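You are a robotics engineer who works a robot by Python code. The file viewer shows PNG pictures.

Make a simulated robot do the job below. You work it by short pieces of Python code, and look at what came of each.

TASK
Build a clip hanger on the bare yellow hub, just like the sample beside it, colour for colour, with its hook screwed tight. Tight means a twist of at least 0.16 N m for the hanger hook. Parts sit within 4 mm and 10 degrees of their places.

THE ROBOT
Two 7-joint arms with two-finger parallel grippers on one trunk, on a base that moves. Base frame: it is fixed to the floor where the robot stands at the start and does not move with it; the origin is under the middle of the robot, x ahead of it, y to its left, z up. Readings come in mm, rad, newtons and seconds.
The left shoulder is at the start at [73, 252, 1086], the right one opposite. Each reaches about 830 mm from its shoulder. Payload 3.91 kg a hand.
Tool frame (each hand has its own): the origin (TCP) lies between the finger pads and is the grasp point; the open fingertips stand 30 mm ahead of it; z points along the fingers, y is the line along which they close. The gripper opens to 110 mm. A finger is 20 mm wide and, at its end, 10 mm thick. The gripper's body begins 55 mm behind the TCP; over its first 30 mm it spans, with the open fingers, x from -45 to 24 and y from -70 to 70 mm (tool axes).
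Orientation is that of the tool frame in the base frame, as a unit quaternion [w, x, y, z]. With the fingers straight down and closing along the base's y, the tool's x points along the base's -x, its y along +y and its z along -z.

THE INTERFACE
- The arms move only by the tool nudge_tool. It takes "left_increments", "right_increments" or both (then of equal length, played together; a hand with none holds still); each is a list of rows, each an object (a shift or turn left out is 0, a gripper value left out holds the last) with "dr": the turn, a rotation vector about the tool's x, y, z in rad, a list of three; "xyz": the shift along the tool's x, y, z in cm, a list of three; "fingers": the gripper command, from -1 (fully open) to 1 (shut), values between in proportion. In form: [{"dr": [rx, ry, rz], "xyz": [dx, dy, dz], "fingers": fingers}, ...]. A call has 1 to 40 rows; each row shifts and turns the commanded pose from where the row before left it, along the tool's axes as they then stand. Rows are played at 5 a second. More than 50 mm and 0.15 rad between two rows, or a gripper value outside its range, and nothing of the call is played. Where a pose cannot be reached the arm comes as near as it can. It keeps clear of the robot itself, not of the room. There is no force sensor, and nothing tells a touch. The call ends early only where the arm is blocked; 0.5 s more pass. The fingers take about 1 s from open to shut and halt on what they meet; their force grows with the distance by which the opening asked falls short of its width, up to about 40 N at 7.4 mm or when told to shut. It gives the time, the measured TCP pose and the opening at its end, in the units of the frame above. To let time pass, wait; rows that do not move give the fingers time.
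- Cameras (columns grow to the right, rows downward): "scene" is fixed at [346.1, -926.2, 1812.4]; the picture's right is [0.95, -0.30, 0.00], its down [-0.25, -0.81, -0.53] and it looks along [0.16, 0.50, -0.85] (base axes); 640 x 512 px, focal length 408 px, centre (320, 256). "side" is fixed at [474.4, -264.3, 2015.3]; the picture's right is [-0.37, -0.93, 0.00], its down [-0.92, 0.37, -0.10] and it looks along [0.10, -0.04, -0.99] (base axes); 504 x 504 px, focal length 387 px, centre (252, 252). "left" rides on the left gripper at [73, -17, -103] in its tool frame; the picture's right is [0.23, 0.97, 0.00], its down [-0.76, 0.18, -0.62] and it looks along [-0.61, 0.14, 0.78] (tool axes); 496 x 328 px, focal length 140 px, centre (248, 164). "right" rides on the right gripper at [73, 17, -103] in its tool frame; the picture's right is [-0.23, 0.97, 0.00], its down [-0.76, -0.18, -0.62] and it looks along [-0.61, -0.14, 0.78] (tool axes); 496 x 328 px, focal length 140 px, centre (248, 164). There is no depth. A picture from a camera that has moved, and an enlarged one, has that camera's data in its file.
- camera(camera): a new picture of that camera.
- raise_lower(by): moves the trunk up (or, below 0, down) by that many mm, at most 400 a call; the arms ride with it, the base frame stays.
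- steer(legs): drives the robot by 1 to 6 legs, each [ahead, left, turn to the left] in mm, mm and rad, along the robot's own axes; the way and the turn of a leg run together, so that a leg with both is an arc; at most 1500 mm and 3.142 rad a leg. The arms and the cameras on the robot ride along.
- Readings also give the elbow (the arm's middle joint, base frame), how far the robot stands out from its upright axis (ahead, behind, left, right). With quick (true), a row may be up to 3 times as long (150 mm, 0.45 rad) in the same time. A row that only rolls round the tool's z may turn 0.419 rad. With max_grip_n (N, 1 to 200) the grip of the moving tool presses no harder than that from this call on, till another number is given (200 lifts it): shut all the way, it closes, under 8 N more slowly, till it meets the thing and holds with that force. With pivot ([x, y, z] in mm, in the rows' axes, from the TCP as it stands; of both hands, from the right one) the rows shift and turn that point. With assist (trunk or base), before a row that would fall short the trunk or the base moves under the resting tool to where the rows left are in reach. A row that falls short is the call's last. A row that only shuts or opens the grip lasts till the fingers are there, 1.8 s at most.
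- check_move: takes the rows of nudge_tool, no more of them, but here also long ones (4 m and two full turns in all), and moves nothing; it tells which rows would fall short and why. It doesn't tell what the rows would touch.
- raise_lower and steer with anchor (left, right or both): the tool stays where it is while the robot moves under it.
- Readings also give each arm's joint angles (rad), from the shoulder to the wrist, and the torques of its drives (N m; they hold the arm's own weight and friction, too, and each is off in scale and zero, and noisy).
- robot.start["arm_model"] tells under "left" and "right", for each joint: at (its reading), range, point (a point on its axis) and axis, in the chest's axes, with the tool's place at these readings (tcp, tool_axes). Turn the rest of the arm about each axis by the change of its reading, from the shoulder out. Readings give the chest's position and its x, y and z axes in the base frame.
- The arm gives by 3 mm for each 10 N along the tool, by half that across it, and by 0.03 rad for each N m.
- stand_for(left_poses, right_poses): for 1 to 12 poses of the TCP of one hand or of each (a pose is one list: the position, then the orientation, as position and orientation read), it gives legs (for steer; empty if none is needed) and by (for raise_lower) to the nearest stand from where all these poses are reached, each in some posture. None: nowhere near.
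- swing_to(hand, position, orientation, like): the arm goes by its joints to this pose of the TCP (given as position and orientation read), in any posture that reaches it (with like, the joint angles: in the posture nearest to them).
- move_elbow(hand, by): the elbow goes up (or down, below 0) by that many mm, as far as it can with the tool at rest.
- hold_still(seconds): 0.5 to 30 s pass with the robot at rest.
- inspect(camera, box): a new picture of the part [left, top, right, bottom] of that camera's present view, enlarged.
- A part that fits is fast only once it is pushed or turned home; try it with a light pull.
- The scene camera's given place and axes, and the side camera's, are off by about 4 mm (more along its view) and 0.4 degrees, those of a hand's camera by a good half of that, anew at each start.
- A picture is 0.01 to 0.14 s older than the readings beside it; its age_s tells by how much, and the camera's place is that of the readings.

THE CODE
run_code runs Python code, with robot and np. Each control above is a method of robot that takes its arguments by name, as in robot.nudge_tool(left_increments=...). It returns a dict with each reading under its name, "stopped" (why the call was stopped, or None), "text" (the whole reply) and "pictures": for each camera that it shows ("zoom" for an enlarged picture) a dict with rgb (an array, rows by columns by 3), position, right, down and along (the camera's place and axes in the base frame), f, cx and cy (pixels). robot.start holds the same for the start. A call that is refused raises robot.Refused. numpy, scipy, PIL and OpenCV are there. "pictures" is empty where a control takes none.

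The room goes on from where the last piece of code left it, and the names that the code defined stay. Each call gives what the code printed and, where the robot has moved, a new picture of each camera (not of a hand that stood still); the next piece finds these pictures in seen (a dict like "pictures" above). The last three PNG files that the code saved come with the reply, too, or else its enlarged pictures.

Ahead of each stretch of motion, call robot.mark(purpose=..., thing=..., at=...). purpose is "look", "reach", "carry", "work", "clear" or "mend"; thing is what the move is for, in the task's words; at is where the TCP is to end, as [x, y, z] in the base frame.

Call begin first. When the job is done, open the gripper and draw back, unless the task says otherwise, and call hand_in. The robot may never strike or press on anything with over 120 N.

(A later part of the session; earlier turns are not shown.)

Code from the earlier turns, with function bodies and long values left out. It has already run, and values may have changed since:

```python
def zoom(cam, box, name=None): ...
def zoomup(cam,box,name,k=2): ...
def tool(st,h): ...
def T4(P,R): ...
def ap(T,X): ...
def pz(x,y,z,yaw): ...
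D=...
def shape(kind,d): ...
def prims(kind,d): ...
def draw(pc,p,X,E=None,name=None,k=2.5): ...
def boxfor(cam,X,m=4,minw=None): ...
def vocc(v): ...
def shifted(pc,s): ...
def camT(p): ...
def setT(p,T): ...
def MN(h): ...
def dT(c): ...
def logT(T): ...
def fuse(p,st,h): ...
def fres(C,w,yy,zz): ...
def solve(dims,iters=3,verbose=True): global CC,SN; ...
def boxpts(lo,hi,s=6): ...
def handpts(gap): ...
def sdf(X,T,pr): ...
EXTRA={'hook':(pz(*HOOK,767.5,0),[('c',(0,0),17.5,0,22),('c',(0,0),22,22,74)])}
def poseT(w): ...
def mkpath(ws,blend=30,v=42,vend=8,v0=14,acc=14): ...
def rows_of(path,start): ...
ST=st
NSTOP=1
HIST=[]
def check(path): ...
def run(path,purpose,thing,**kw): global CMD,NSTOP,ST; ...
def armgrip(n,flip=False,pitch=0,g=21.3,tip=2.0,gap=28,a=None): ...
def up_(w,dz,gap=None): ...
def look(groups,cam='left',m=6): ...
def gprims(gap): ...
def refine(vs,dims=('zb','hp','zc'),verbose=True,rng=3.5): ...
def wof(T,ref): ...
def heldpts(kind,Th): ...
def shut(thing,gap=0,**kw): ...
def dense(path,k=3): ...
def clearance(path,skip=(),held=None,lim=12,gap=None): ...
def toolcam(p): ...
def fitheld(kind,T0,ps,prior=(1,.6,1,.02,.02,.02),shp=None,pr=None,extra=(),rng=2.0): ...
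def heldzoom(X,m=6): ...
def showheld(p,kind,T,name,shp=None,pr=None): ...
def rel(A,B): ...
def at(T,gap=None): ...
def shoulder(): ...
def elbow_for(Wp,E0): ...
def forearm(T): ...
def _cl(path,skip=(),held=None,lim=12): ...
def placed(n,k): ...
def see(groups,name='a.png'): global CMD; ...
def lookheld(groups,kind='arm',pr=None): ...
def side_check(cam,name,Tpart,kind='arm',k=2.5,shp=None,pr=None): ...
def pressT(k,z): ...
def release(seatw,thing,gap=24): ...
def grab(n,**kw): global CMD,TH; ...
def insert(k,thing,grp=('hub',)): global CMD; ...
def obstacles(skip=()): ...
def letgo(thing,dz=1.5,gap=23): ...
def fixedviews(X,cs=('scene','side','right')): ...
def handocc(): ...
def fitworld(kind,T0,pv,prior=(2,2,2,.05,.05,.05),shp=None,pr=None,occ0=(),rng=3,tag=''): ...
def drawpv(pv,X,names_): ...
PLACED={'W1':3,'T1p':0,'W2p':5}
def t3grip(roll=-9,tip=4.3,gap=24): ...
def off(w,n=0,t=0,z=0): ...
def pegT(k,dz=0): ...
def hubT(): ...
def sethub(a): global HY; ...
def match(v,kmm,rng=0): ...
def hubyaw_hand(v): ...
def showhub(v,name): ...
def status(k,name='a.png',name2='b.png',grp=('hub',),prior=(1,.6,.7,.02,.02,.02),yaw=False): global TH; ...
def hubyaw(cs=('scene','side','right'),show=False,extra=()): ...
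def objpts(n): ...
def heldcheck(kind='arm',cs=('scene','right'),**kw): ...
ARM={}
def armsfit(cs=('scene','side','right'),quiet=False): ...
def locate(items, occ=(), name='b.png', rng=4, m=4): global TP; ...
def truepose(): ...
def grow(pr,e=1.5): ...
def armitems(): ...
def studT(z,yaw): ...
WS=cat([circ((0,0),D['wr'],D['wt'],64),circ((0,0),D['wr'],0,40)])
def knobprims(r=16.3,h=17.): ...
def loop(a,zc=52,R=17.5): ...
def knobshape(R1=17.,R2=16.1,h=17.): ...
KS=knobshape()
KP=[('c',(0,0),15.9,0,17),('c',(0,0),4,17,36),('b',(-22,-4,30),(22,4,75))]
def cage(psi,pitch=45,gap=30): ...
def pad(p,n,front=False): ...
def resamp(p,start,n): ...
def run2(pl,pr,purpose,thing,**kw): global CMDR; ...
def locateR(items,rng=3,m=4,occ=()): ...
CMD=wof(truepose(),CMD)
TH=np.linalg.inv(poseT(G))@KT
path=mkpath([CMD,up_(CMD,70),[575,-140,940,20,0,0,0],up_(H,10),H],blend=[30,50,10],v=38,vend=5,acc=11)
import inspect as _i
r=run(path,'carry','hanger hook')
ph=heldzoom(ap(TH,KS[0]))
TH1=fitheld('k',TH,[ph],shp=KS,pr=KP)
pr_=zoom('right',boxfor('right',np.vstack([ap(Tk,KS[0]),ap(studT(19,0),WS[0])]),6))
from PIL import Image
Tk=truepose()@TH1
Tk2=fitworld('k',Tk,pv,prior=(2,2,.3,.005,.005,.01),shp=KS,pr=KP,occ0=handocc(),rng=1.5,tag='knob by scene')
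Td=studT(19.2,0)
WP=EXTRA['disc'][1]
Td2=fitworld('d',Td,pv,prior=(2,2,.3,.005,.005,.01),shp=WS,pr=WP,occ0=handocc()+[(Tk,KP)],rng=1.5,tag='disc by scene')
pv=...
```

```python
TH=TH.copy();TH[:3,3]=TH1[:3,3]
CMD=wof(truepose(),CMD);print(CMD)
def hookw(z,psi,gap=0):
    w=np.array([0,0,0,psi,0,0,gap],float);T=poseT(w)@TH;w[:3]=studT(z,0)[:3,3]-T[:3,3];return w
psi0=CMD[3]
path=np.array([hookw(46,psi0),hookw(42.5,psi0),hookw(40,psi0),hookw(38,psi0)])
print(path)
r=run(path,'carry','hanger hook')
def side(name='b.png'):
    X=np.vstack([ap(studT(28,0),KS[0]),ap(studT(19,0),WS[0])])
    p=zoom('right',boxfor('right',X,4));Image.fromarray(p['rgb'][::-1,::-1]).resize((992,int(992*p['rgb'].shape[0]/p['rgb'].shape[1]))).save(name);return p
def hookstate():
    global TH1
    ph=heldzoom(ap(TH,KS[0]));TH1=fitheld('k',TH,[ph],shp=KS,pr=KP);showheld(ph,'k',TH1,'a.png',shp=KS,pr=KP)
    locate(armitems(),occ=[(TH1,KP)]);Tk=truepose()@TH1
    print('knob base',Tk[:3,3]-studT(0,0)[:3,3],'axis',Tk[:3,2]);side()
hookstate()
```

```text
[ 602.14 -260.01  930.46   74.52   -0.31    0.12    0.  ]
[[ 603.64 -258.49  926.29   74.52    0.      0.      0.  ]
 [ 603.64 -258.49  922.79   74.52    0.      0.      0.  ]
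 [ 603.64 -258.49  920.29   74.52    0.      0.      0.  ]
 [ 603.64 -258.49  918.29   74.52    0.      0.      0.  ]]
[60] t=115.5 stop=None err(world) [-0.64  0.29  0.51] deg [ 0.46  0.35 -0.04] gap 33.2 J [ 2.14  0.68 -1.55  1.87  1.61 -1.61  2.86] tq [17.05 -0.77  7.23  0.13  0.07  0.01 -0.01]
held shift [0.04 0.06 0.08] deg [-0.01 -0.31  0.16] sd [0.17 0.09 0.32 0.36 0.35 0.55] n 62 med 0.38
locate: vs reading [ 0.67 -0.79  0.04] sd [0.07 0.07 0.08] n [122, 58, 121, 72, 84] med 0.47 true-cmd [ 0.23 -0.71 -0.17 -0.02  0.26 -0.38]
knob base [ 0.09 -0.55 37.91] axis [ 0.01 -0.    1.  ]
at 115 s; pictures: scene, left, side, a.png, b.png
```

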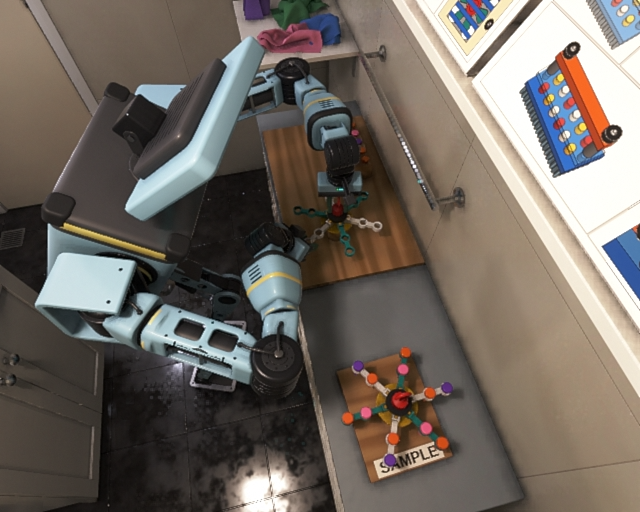

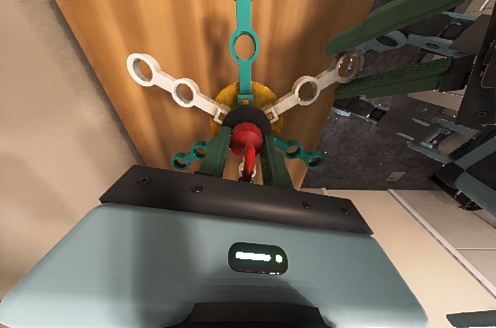

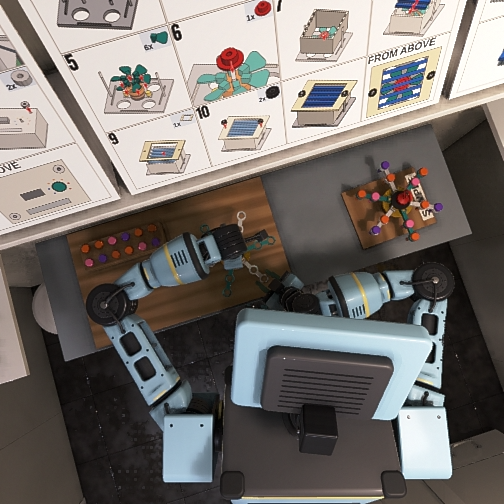

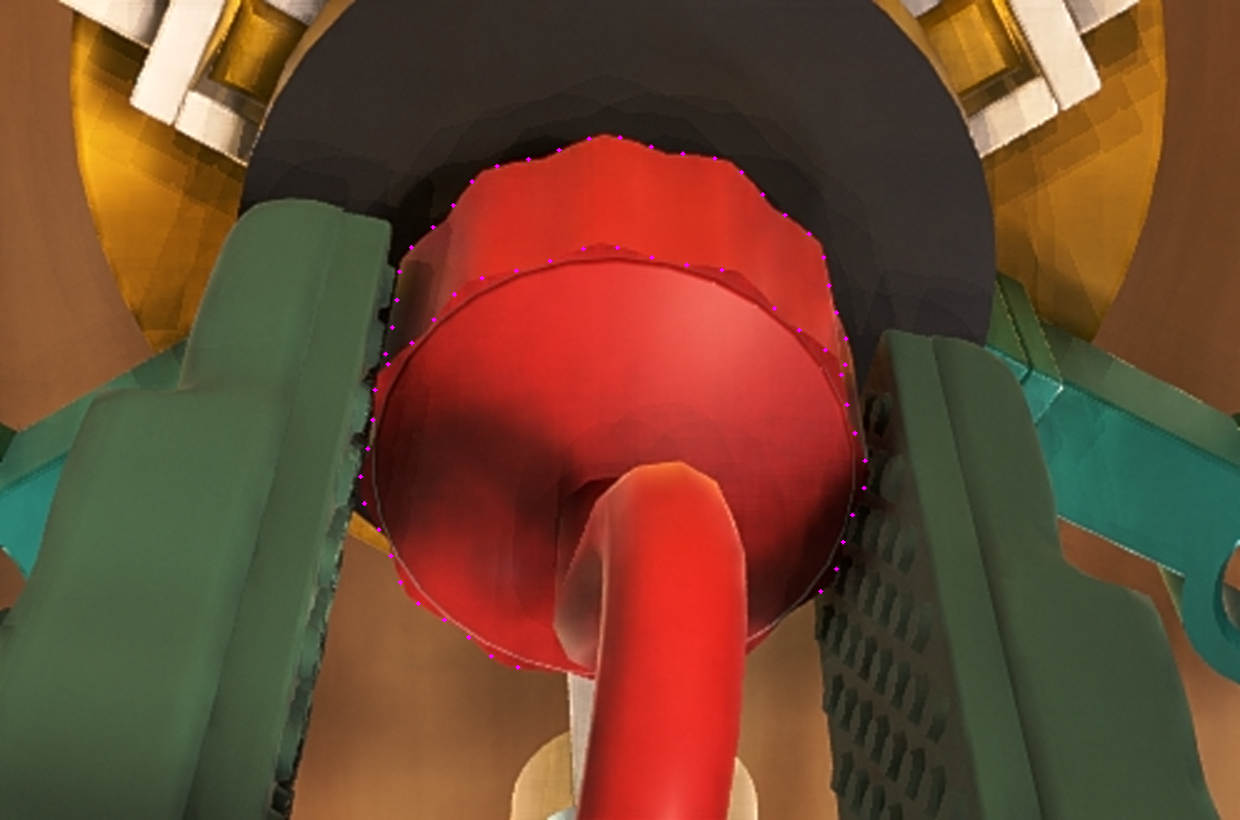

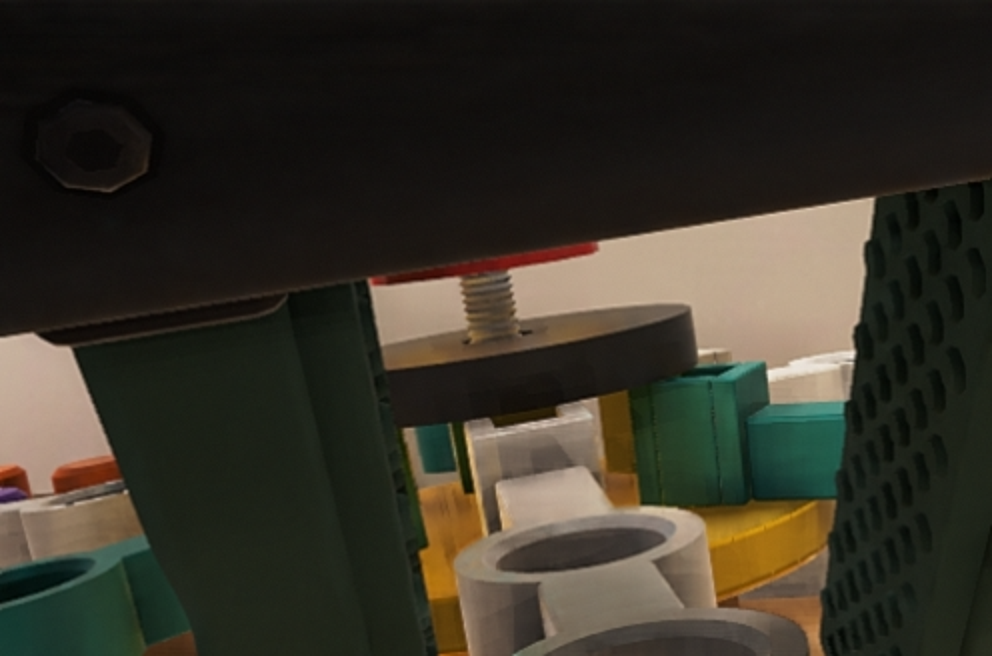

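```python
path=np.array([hookw(36,psi0),hookw(34.5,psi0),hookw(33,psi0)])+[0,0.3,0,0,0,0,0]
r=run(path,'carry','hanger hook')
hookstate()
```

```text
[61] t=116.5 stop=None err(world) [-0.44 -0.31 -0.69] deg [ 0.46  0.35 -0.04] gap 33.2 J [ 2.13  0.68 -1.55  1.87  1.6  -1.6   2.86] tq [17.34  0.02  7.61  0.3   0.07  0.03  0.01]
held shift [0.05 0.05 0.11] deg [ 0.06 -0.47  0.01] sd [0.17 0.09 0.31 0.38 0.38 0.56] n 64 med 0.45
locate: vs reading [ 0.22 -0.68  0.59] sd [0.07 0.07 0.08] n [123, 52, 121, 75, 85] med 0.66 true-cmd [ 0.1  -0.54 -1.36  0.01  0.16 -0.15]
knob base [ 0.07 -0.19 31.74] axis [0. 0. 1.]
at 116 s; pictures: scene, left, side, a.png, b.png
```

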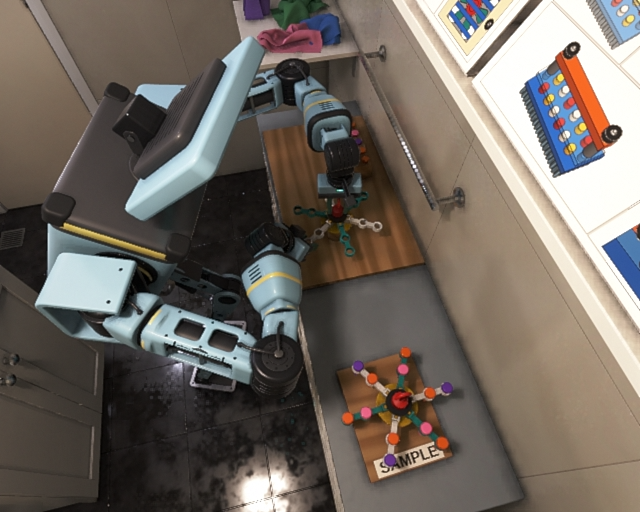

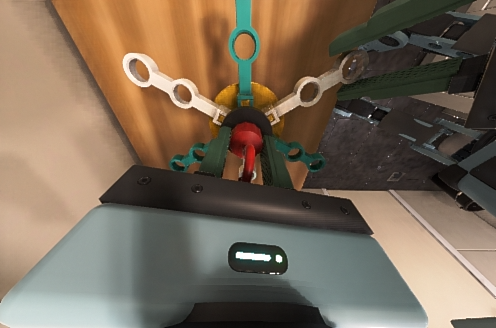

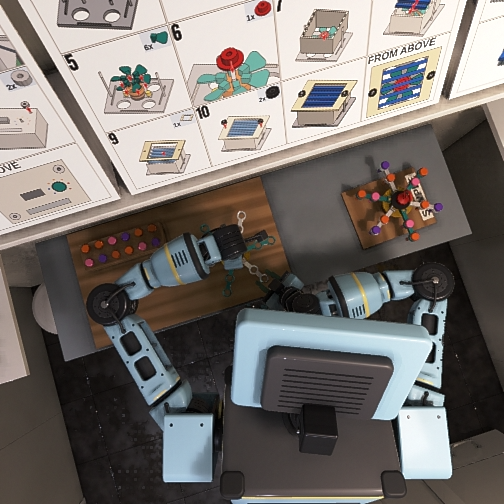

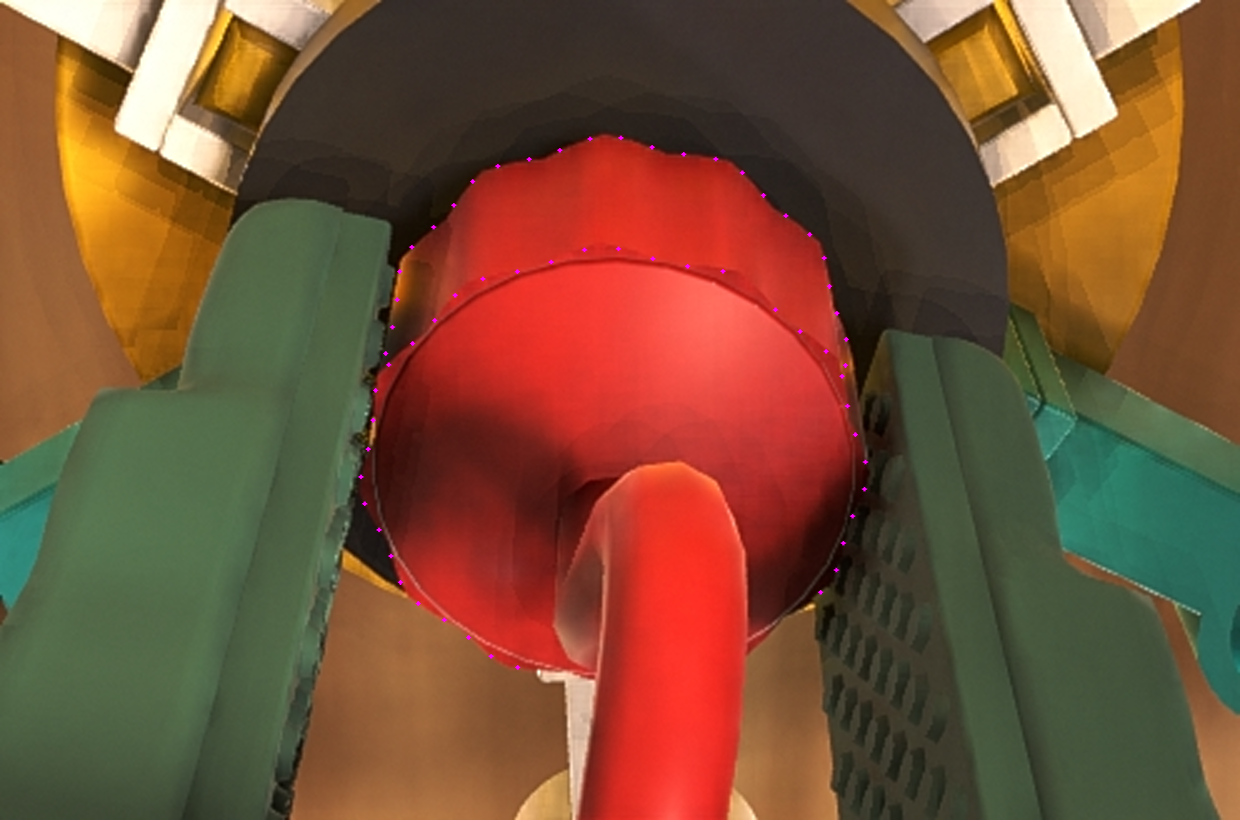

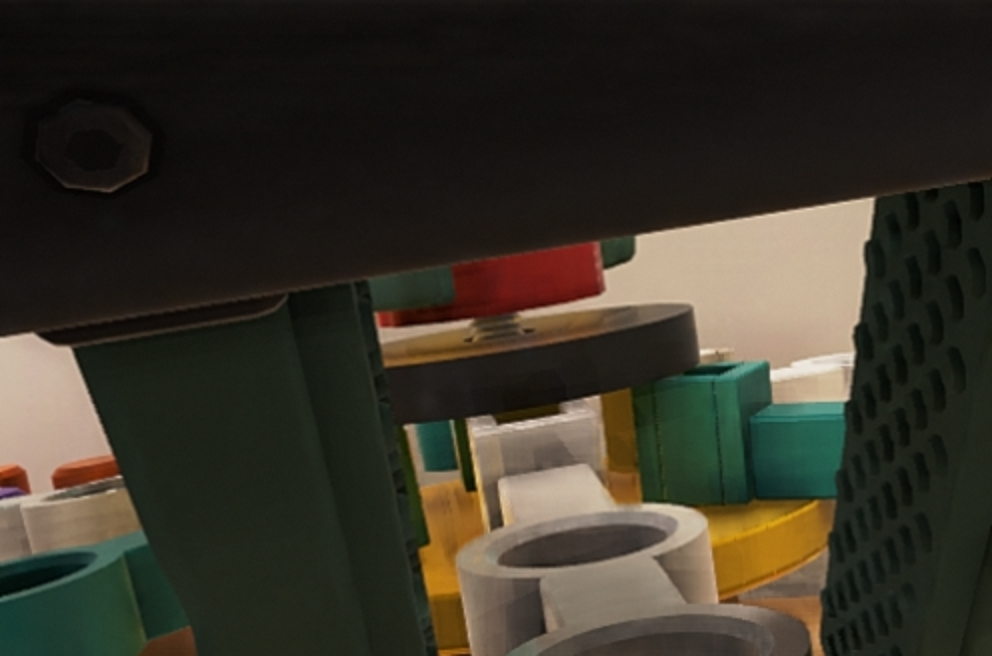

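```python
path=np.array([up_(CMD,-1.8),up_(CMD,-3.4),up_(CMD,-5)])
r=run(path,'carry','hanger hook')
hookstate()
```

```text
[62] t=117.2 stop=None err(world) [-0.74 -0.01  4.11] deg [ 0.09  0.07 -0.04] gap 33.2 J [ 2.13  0.68 -1.55  1.87  1.6  -1.6   2.87] tq [13.79 -0.38  6.12  0.21 -0.07  0.32  0.07]
held shift [0.08 0.05 0.11] deg [ 0.27 -0.66  0.21] sd [0.17 0.09 0.33 0.39 0.39 0.57] n 63 med 0.41
locate: vs reading [ 0.39  0.04 -0.  ] sd [0.07 0.06 0.07] n [122, 51, 121, 73, 86] med 0.5 true-cmd [ 0.03 -0.35  3.55 -0.02  0.03 -0.05]
knob base [ 0.03 -0.11 31.66] axis [-0.    0.01  1.  ]
at 117 s; pictures: scene, side, a.png, b.png
```

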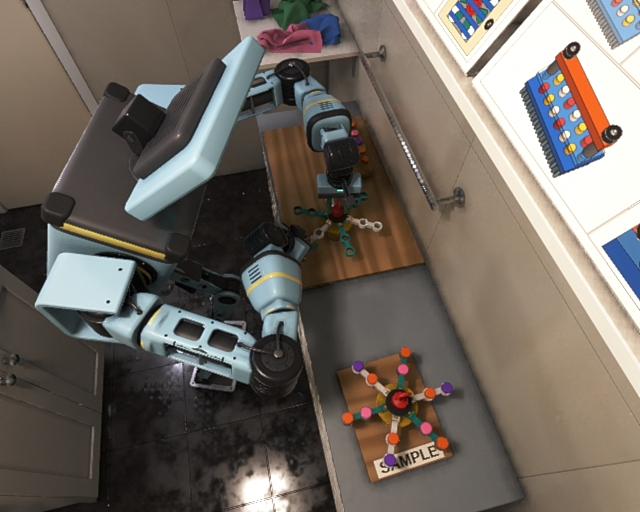

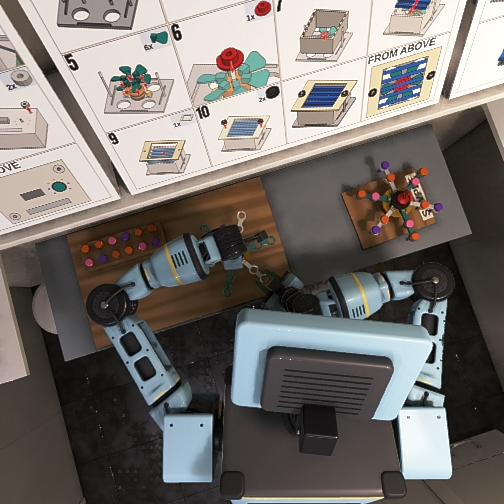

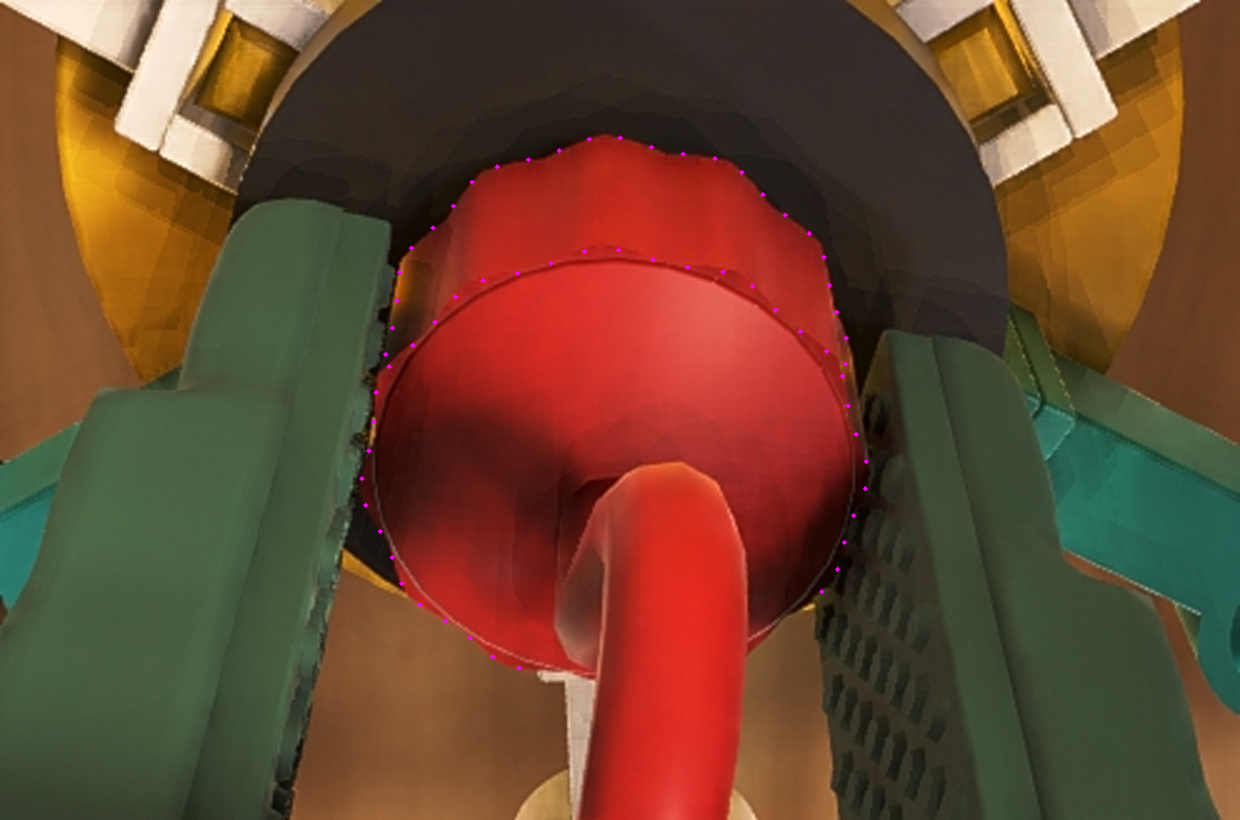

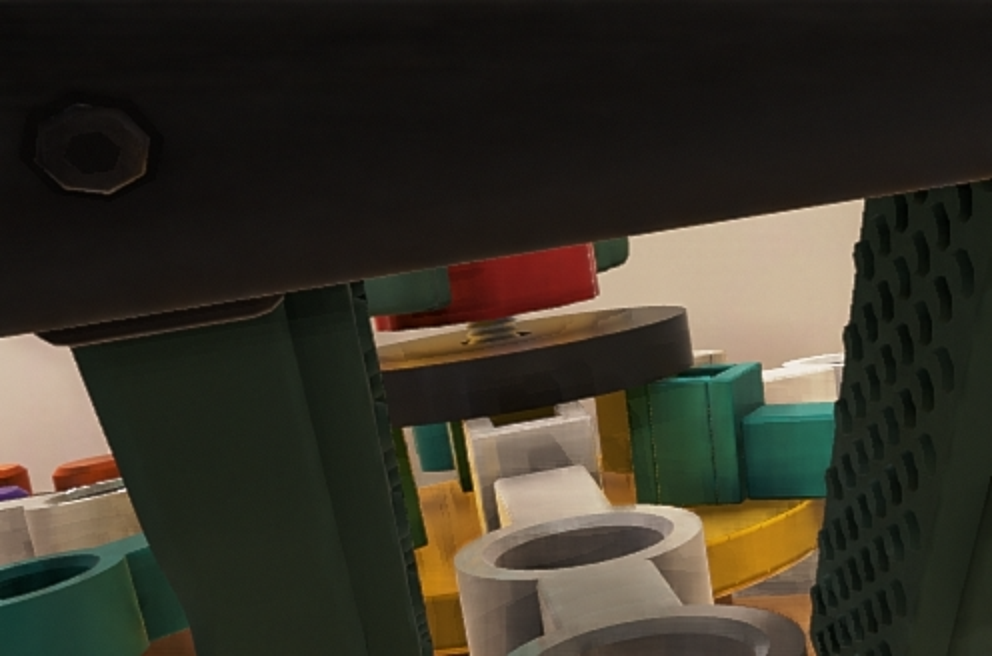

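```python
def ramp(total,vmax=.41,v0=.14,acc=.14,vend=.1):
    n=1
    while True:
        k=np.arange(n);sp=np.minimum(np.minimum(v0+acc*k,vend+acc*k[::-1]),vmax)
        if sp.sum()>=abs(total): return sp*total/sp.sum()
        n+=1
def roll(angs,gap,purpose,thing,dz0=0.,dzend=0.,pivot=True,pre=(),post=(),**kw):
    # angs: about tool z (+ = clockwise from above); dz: up
    global CMD,ST,NSTOP
    fg=float(np.clip(1-2*gap/110,-1,1));rows=[dict(dr=[0,0,float(a)],fingers=fg) for a in angs]
    if dz0: rows[0]['xyz']=[0,0,-dz0/10]
    if dzend: rows[-1]['xyz']=[0,0,-dzend/10]
    rows=list(pre)+rows+list(post)
    pv=np.array([TH[0,3],TH[1,3],0.]) if pivot else np.zeros(3)
    T=poseT(CMD)@T4(pv,np.eye(3));w=CMD.copy()
    for q in rows:
        T=T@dT(np.r_[np.array(q.get('xyz',[0,0,0]))*10,q.get('dr',[0,0,0])]);w[3]-=np.degrees(q.get('dr',[0,0,0])[2])
    w[:3]=(T@T4(-pv,np.eye(3)))[:3,3];w[6]=(1-rows[-1]['fingers'])*55
    if pivot: kw['pivot']=[float(x) for x in pv]
    robot.mark(purpose=purpose,thing=thing,at=[round(float(x),1) for x in w[:3]])
    r=robot.nudge_tool(left_increments=rows,**kw);CMD=w;ST=r;NSTOP+=1;HIST.append((CMD.copy(),r))
    e=logT(np.linalg.inv(poseT(CMD))@T4(*tool(r,'left')));Rw=poseT(CMD)[:3,:3]
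    print(f"[{NSTOP}] t={r['clock']} stop={r['stopped']} err(world)",Rw@e[:3],'deg',np.degrees(Rw@e[3:]),'gap',r['left_finger_gap'],'J',np.array(r['left_joint angles']),'tq',np.array(r['left_joint torques']))
    if r['stopped'] or 'short' in r['text']: print(r['text'][:600]);raise RuntimeError('stopped')
    return r
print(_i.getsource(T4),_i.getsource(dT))
A=ramp(5.6);print(A)
print(robot.check_move(left_increments=[dict(dr=[0,0,float(a)]) for a in A])['text'][:500])
P=np.array([CMD+[0,0,0,-np.degrees(a),0,0,0] for a in np.cumsum(A)]);clearance(P,gap=34,skip=('disc',))
# left vs right hand
HP=handpts(34) if True else None
print(type(HP),getattr(HP,'shape',None))
```

```text
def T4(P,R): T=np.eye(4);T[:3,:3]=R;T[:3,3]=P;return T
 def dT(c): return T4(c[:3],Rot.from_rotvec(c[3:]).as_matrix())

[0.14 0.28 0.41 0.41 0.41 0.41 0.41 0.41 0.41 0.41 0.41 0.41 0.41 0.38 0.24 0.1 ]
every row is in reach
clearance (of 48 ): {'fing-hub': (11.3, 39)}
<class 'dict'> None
at 117 s; pictures: scene, side
```

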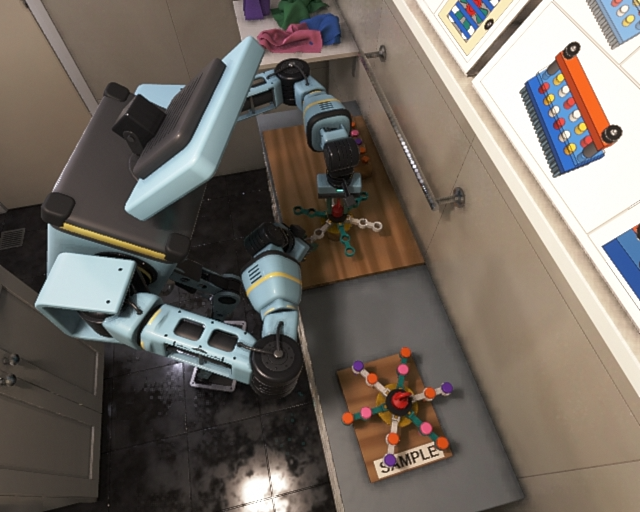

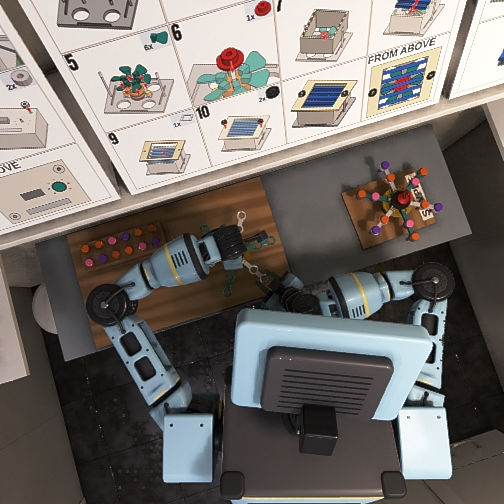

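```python
r=roll(A,0,'work','hanger hook',dz0=0.8)
hookstate()
```

```text
[63] t=120.8 stop=None err(world) [-0.13  0.23  1.41] deg [ 0.25 -0.03 -0.09] gap 33.2 J [ 2.11  0.68 -1.52  1.88  1.58 -1.62 -2.73] tq [15.18 -0.6   6.5  -0.28 -0.22  0.38 -0.01]
held shift [0.05 0.03 0.17] deg [ 0.16 -0.37  0.24] sd [0.17 0.09 0.33 0.37 0.37 0.55] n 62 med 0.52
locate: vs reading [ 0.48 -0.25  0.07] sd [0.12 0.11 0.18] n [52, 30, 30, 38, 12] med 1.47 true-cmd [ 0.85 -0.28  0.67 -0.01  0.21  0.15]
knob base [ 0.93  0.14 29.64] axis [-0.01  0.    1.  ]
at 121 s; pictures: scene, left, side, a.png, b.png
```

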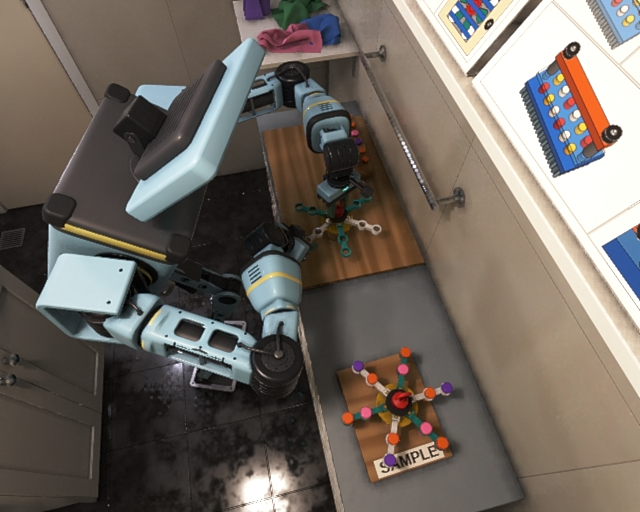

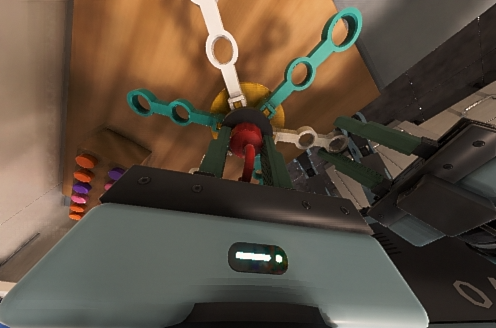

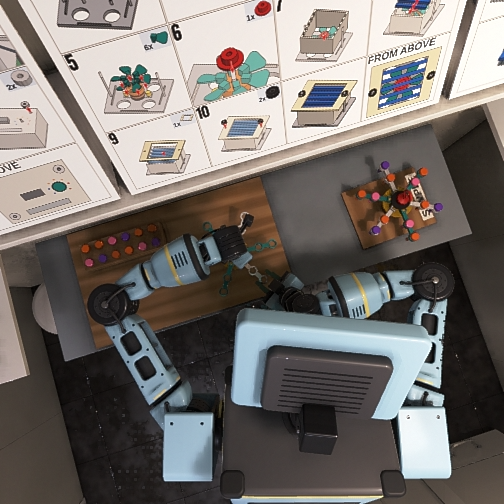

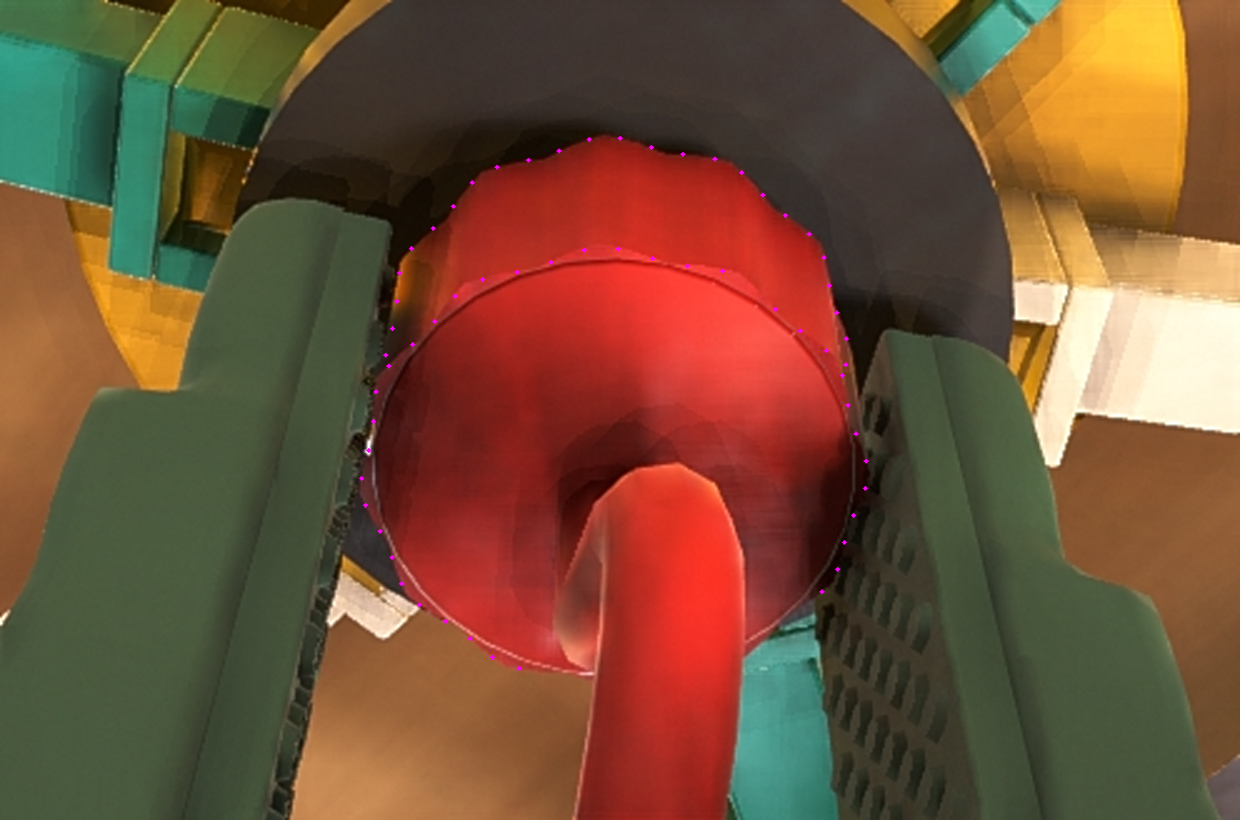

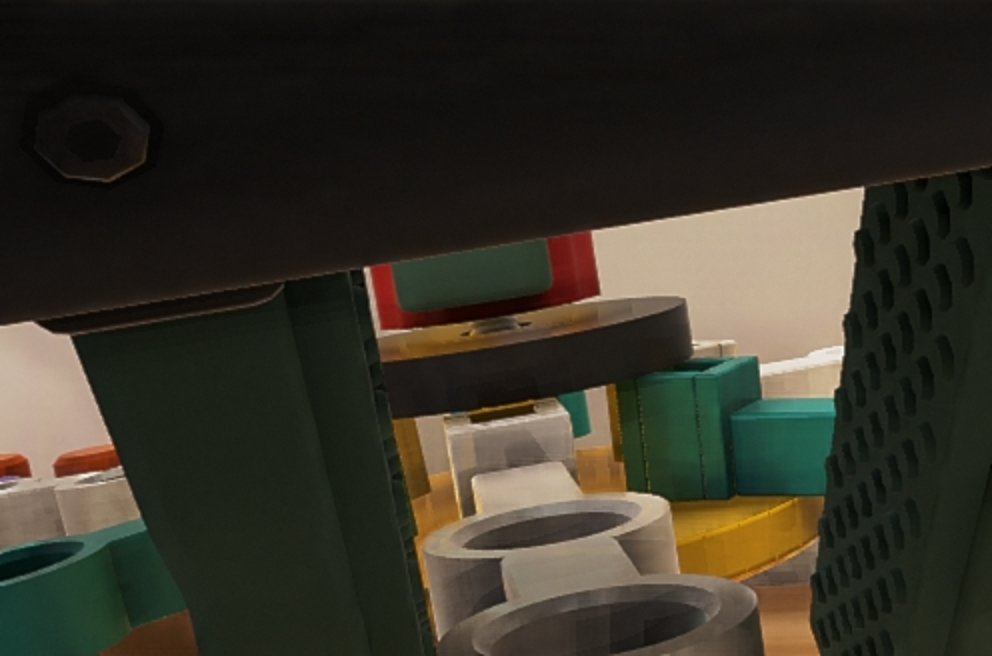

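```python
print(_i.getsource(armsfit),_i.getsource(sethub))
zoomup('scene',boxfor('scene',np.vstack([ap(ARM[n],shape('arm',D)[0]) for n in PLACED]),8),'a.png',2)
p=robot.camera(camera='right')['pictures']['right']
p=zoom('right',[140,90,356,233]);Image.fromarray(p['rgb'][::-1,::-1]).resize((1200,795)).save('b.png')
p=zoom('left',[255,90,425,202]);Image.fromarray(p['rgb']).resize((1200,795)).save('c.png')
print(ST['right_position'],ST['right_finger_gap'],ST['right_joint torques'])
```

```text
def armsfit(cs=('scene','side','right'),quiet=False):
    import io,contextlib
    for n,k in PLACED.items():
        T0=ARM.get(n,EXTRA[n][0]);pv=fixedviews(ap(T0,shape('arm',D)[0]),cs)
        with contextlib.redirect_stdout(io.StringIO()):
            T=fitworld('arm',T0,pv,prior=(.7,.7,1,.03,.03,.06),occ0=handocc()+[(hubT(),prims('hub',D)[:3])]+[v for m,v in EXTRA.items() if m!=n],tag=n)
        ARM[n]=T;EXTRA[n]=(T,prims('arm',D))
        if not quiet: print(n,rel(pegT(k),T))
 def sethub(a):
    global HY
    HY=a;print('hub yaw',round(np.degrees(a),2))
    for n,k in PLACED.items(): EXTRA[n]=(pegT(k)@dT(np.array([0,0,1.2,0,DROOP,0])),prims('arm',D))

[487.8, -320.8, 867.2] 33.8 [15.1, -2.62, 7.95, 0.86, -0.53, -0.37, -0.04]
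at 121 s; pictures: a.png, b.png, c.png
```

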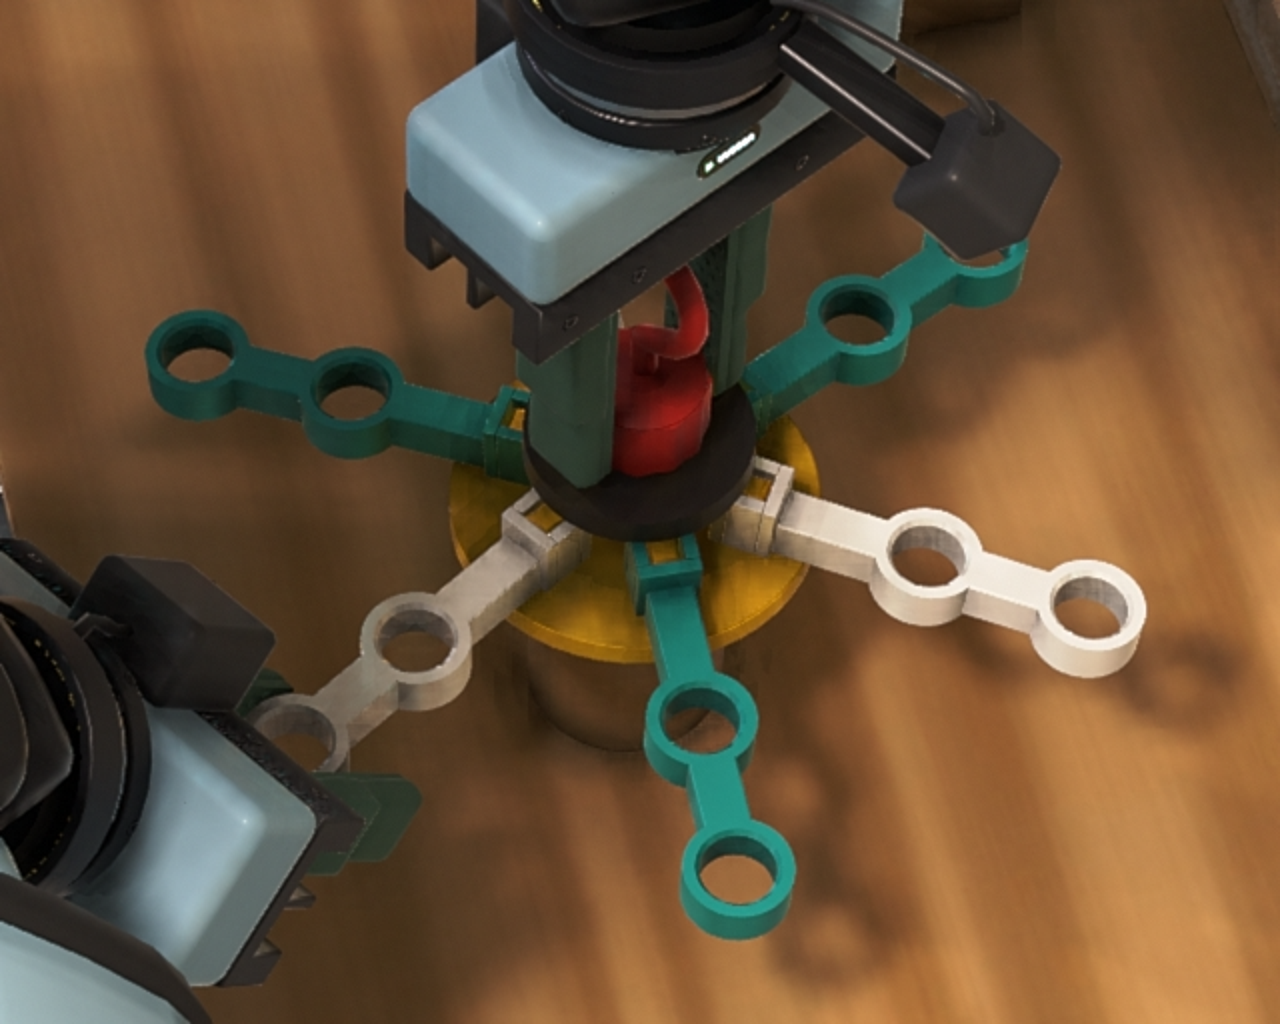

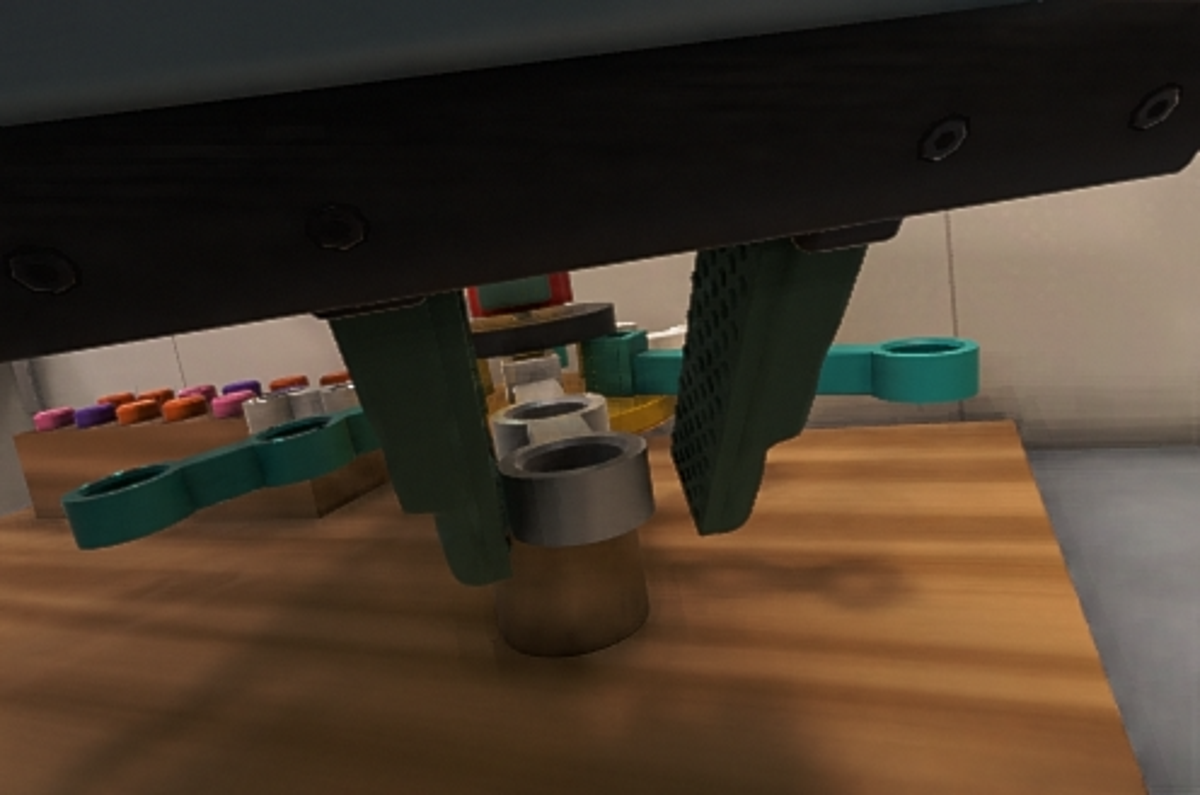

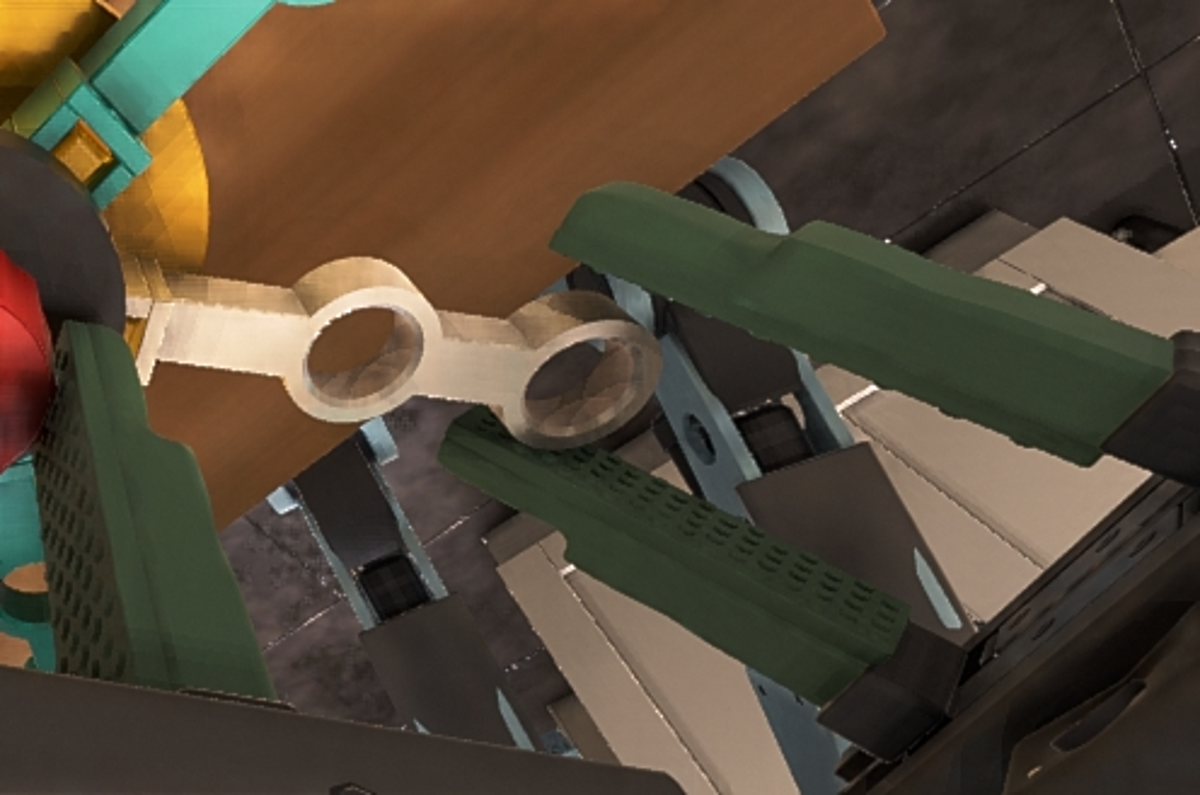

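```python
import io,contextlib
hc=studT(0,0)[:3,3]
def turnabout(T,a,c=None):
    c=hc if c is None else c
    return pz(c[0],c[1],0,np.radians(a))@pz(-c[0],-c[1],0,0)@T
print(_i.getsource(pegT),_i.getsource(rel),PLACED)
ARM0={n:T.copy() for n,T in ARM.items()}
for n,k in PLACED.items(): print(n,'before',rel(pegT(k),ARM[n]))
sethub(np.radians(22.5))
for n,k in PLACED.items():
    ARM[n]=turnabout(ARM0[n],-5.8)
    if n=='W1': ARM[n]=turnabout(ARM[n],5,ARM[n][:3,3])
    EXTRA[n]=(ARM[n],prims('arm',D))
armsfit(('scene','side'));print();armsfit(('scene','side'))
X=np.vstack([ap(ARM[n],shape('arm',D)[0]) for n in PLACED])
pv=fixedviews(X,('scene',));draw(pv[0][0],pv[0][1],X,name='a.png')
for n in PLACED:
    d=ARM[n][:3,3]-hc;print(n,'socket bearing',np.degrees(np.arctan2(d[1],d[0])).round(1),'heading',np.degrees(np.arctan2(ARM[n][1,0],ARM[n][0,0])).round(1))
```

```text
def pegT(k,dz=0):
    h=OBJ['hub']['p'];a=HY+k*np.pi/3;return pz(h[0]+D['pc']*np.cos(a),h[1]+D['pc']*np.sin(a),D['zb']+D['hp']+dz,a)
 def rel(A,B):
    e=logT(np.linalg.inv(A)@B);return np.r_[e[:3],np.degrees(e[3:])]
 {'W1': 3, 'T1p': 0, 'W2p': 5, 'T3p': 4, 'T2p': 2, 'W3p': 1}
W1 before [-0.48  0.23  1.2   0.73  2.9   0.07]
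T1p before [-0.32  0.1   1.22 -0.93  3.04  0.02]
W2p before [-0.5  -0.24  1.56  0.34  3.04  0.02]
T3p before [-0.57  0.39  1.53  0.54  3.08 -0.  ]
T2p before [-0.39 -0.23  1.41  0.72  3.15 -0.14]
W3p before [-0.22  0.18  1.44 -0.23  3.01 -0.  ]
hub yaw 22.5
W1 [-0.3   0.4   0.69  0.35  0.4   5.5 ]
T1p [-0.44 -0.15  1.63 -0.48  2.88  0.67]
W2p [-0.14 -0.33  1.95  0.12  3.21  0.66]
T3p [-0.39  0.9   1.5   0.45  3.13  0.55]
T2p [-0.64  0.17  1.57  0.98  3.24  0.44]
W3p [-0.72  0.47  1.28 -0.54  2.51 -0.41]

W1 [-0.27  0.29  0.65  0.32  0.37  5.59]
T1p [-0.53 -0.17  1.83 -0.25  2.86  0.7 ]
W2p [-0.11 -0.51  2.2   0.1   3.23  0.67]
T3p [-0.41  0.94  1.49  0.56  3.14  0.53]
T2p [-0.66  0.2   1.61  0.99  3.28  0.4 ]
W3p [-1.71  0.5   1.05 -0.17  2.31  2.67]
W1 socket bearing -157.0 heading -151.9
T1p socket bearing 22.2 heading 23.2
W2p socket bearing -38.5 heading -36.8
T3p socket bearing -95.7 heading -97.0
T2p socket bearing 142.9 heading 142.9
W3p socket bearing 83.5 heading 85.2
at 121 s; pictures: a.png
```

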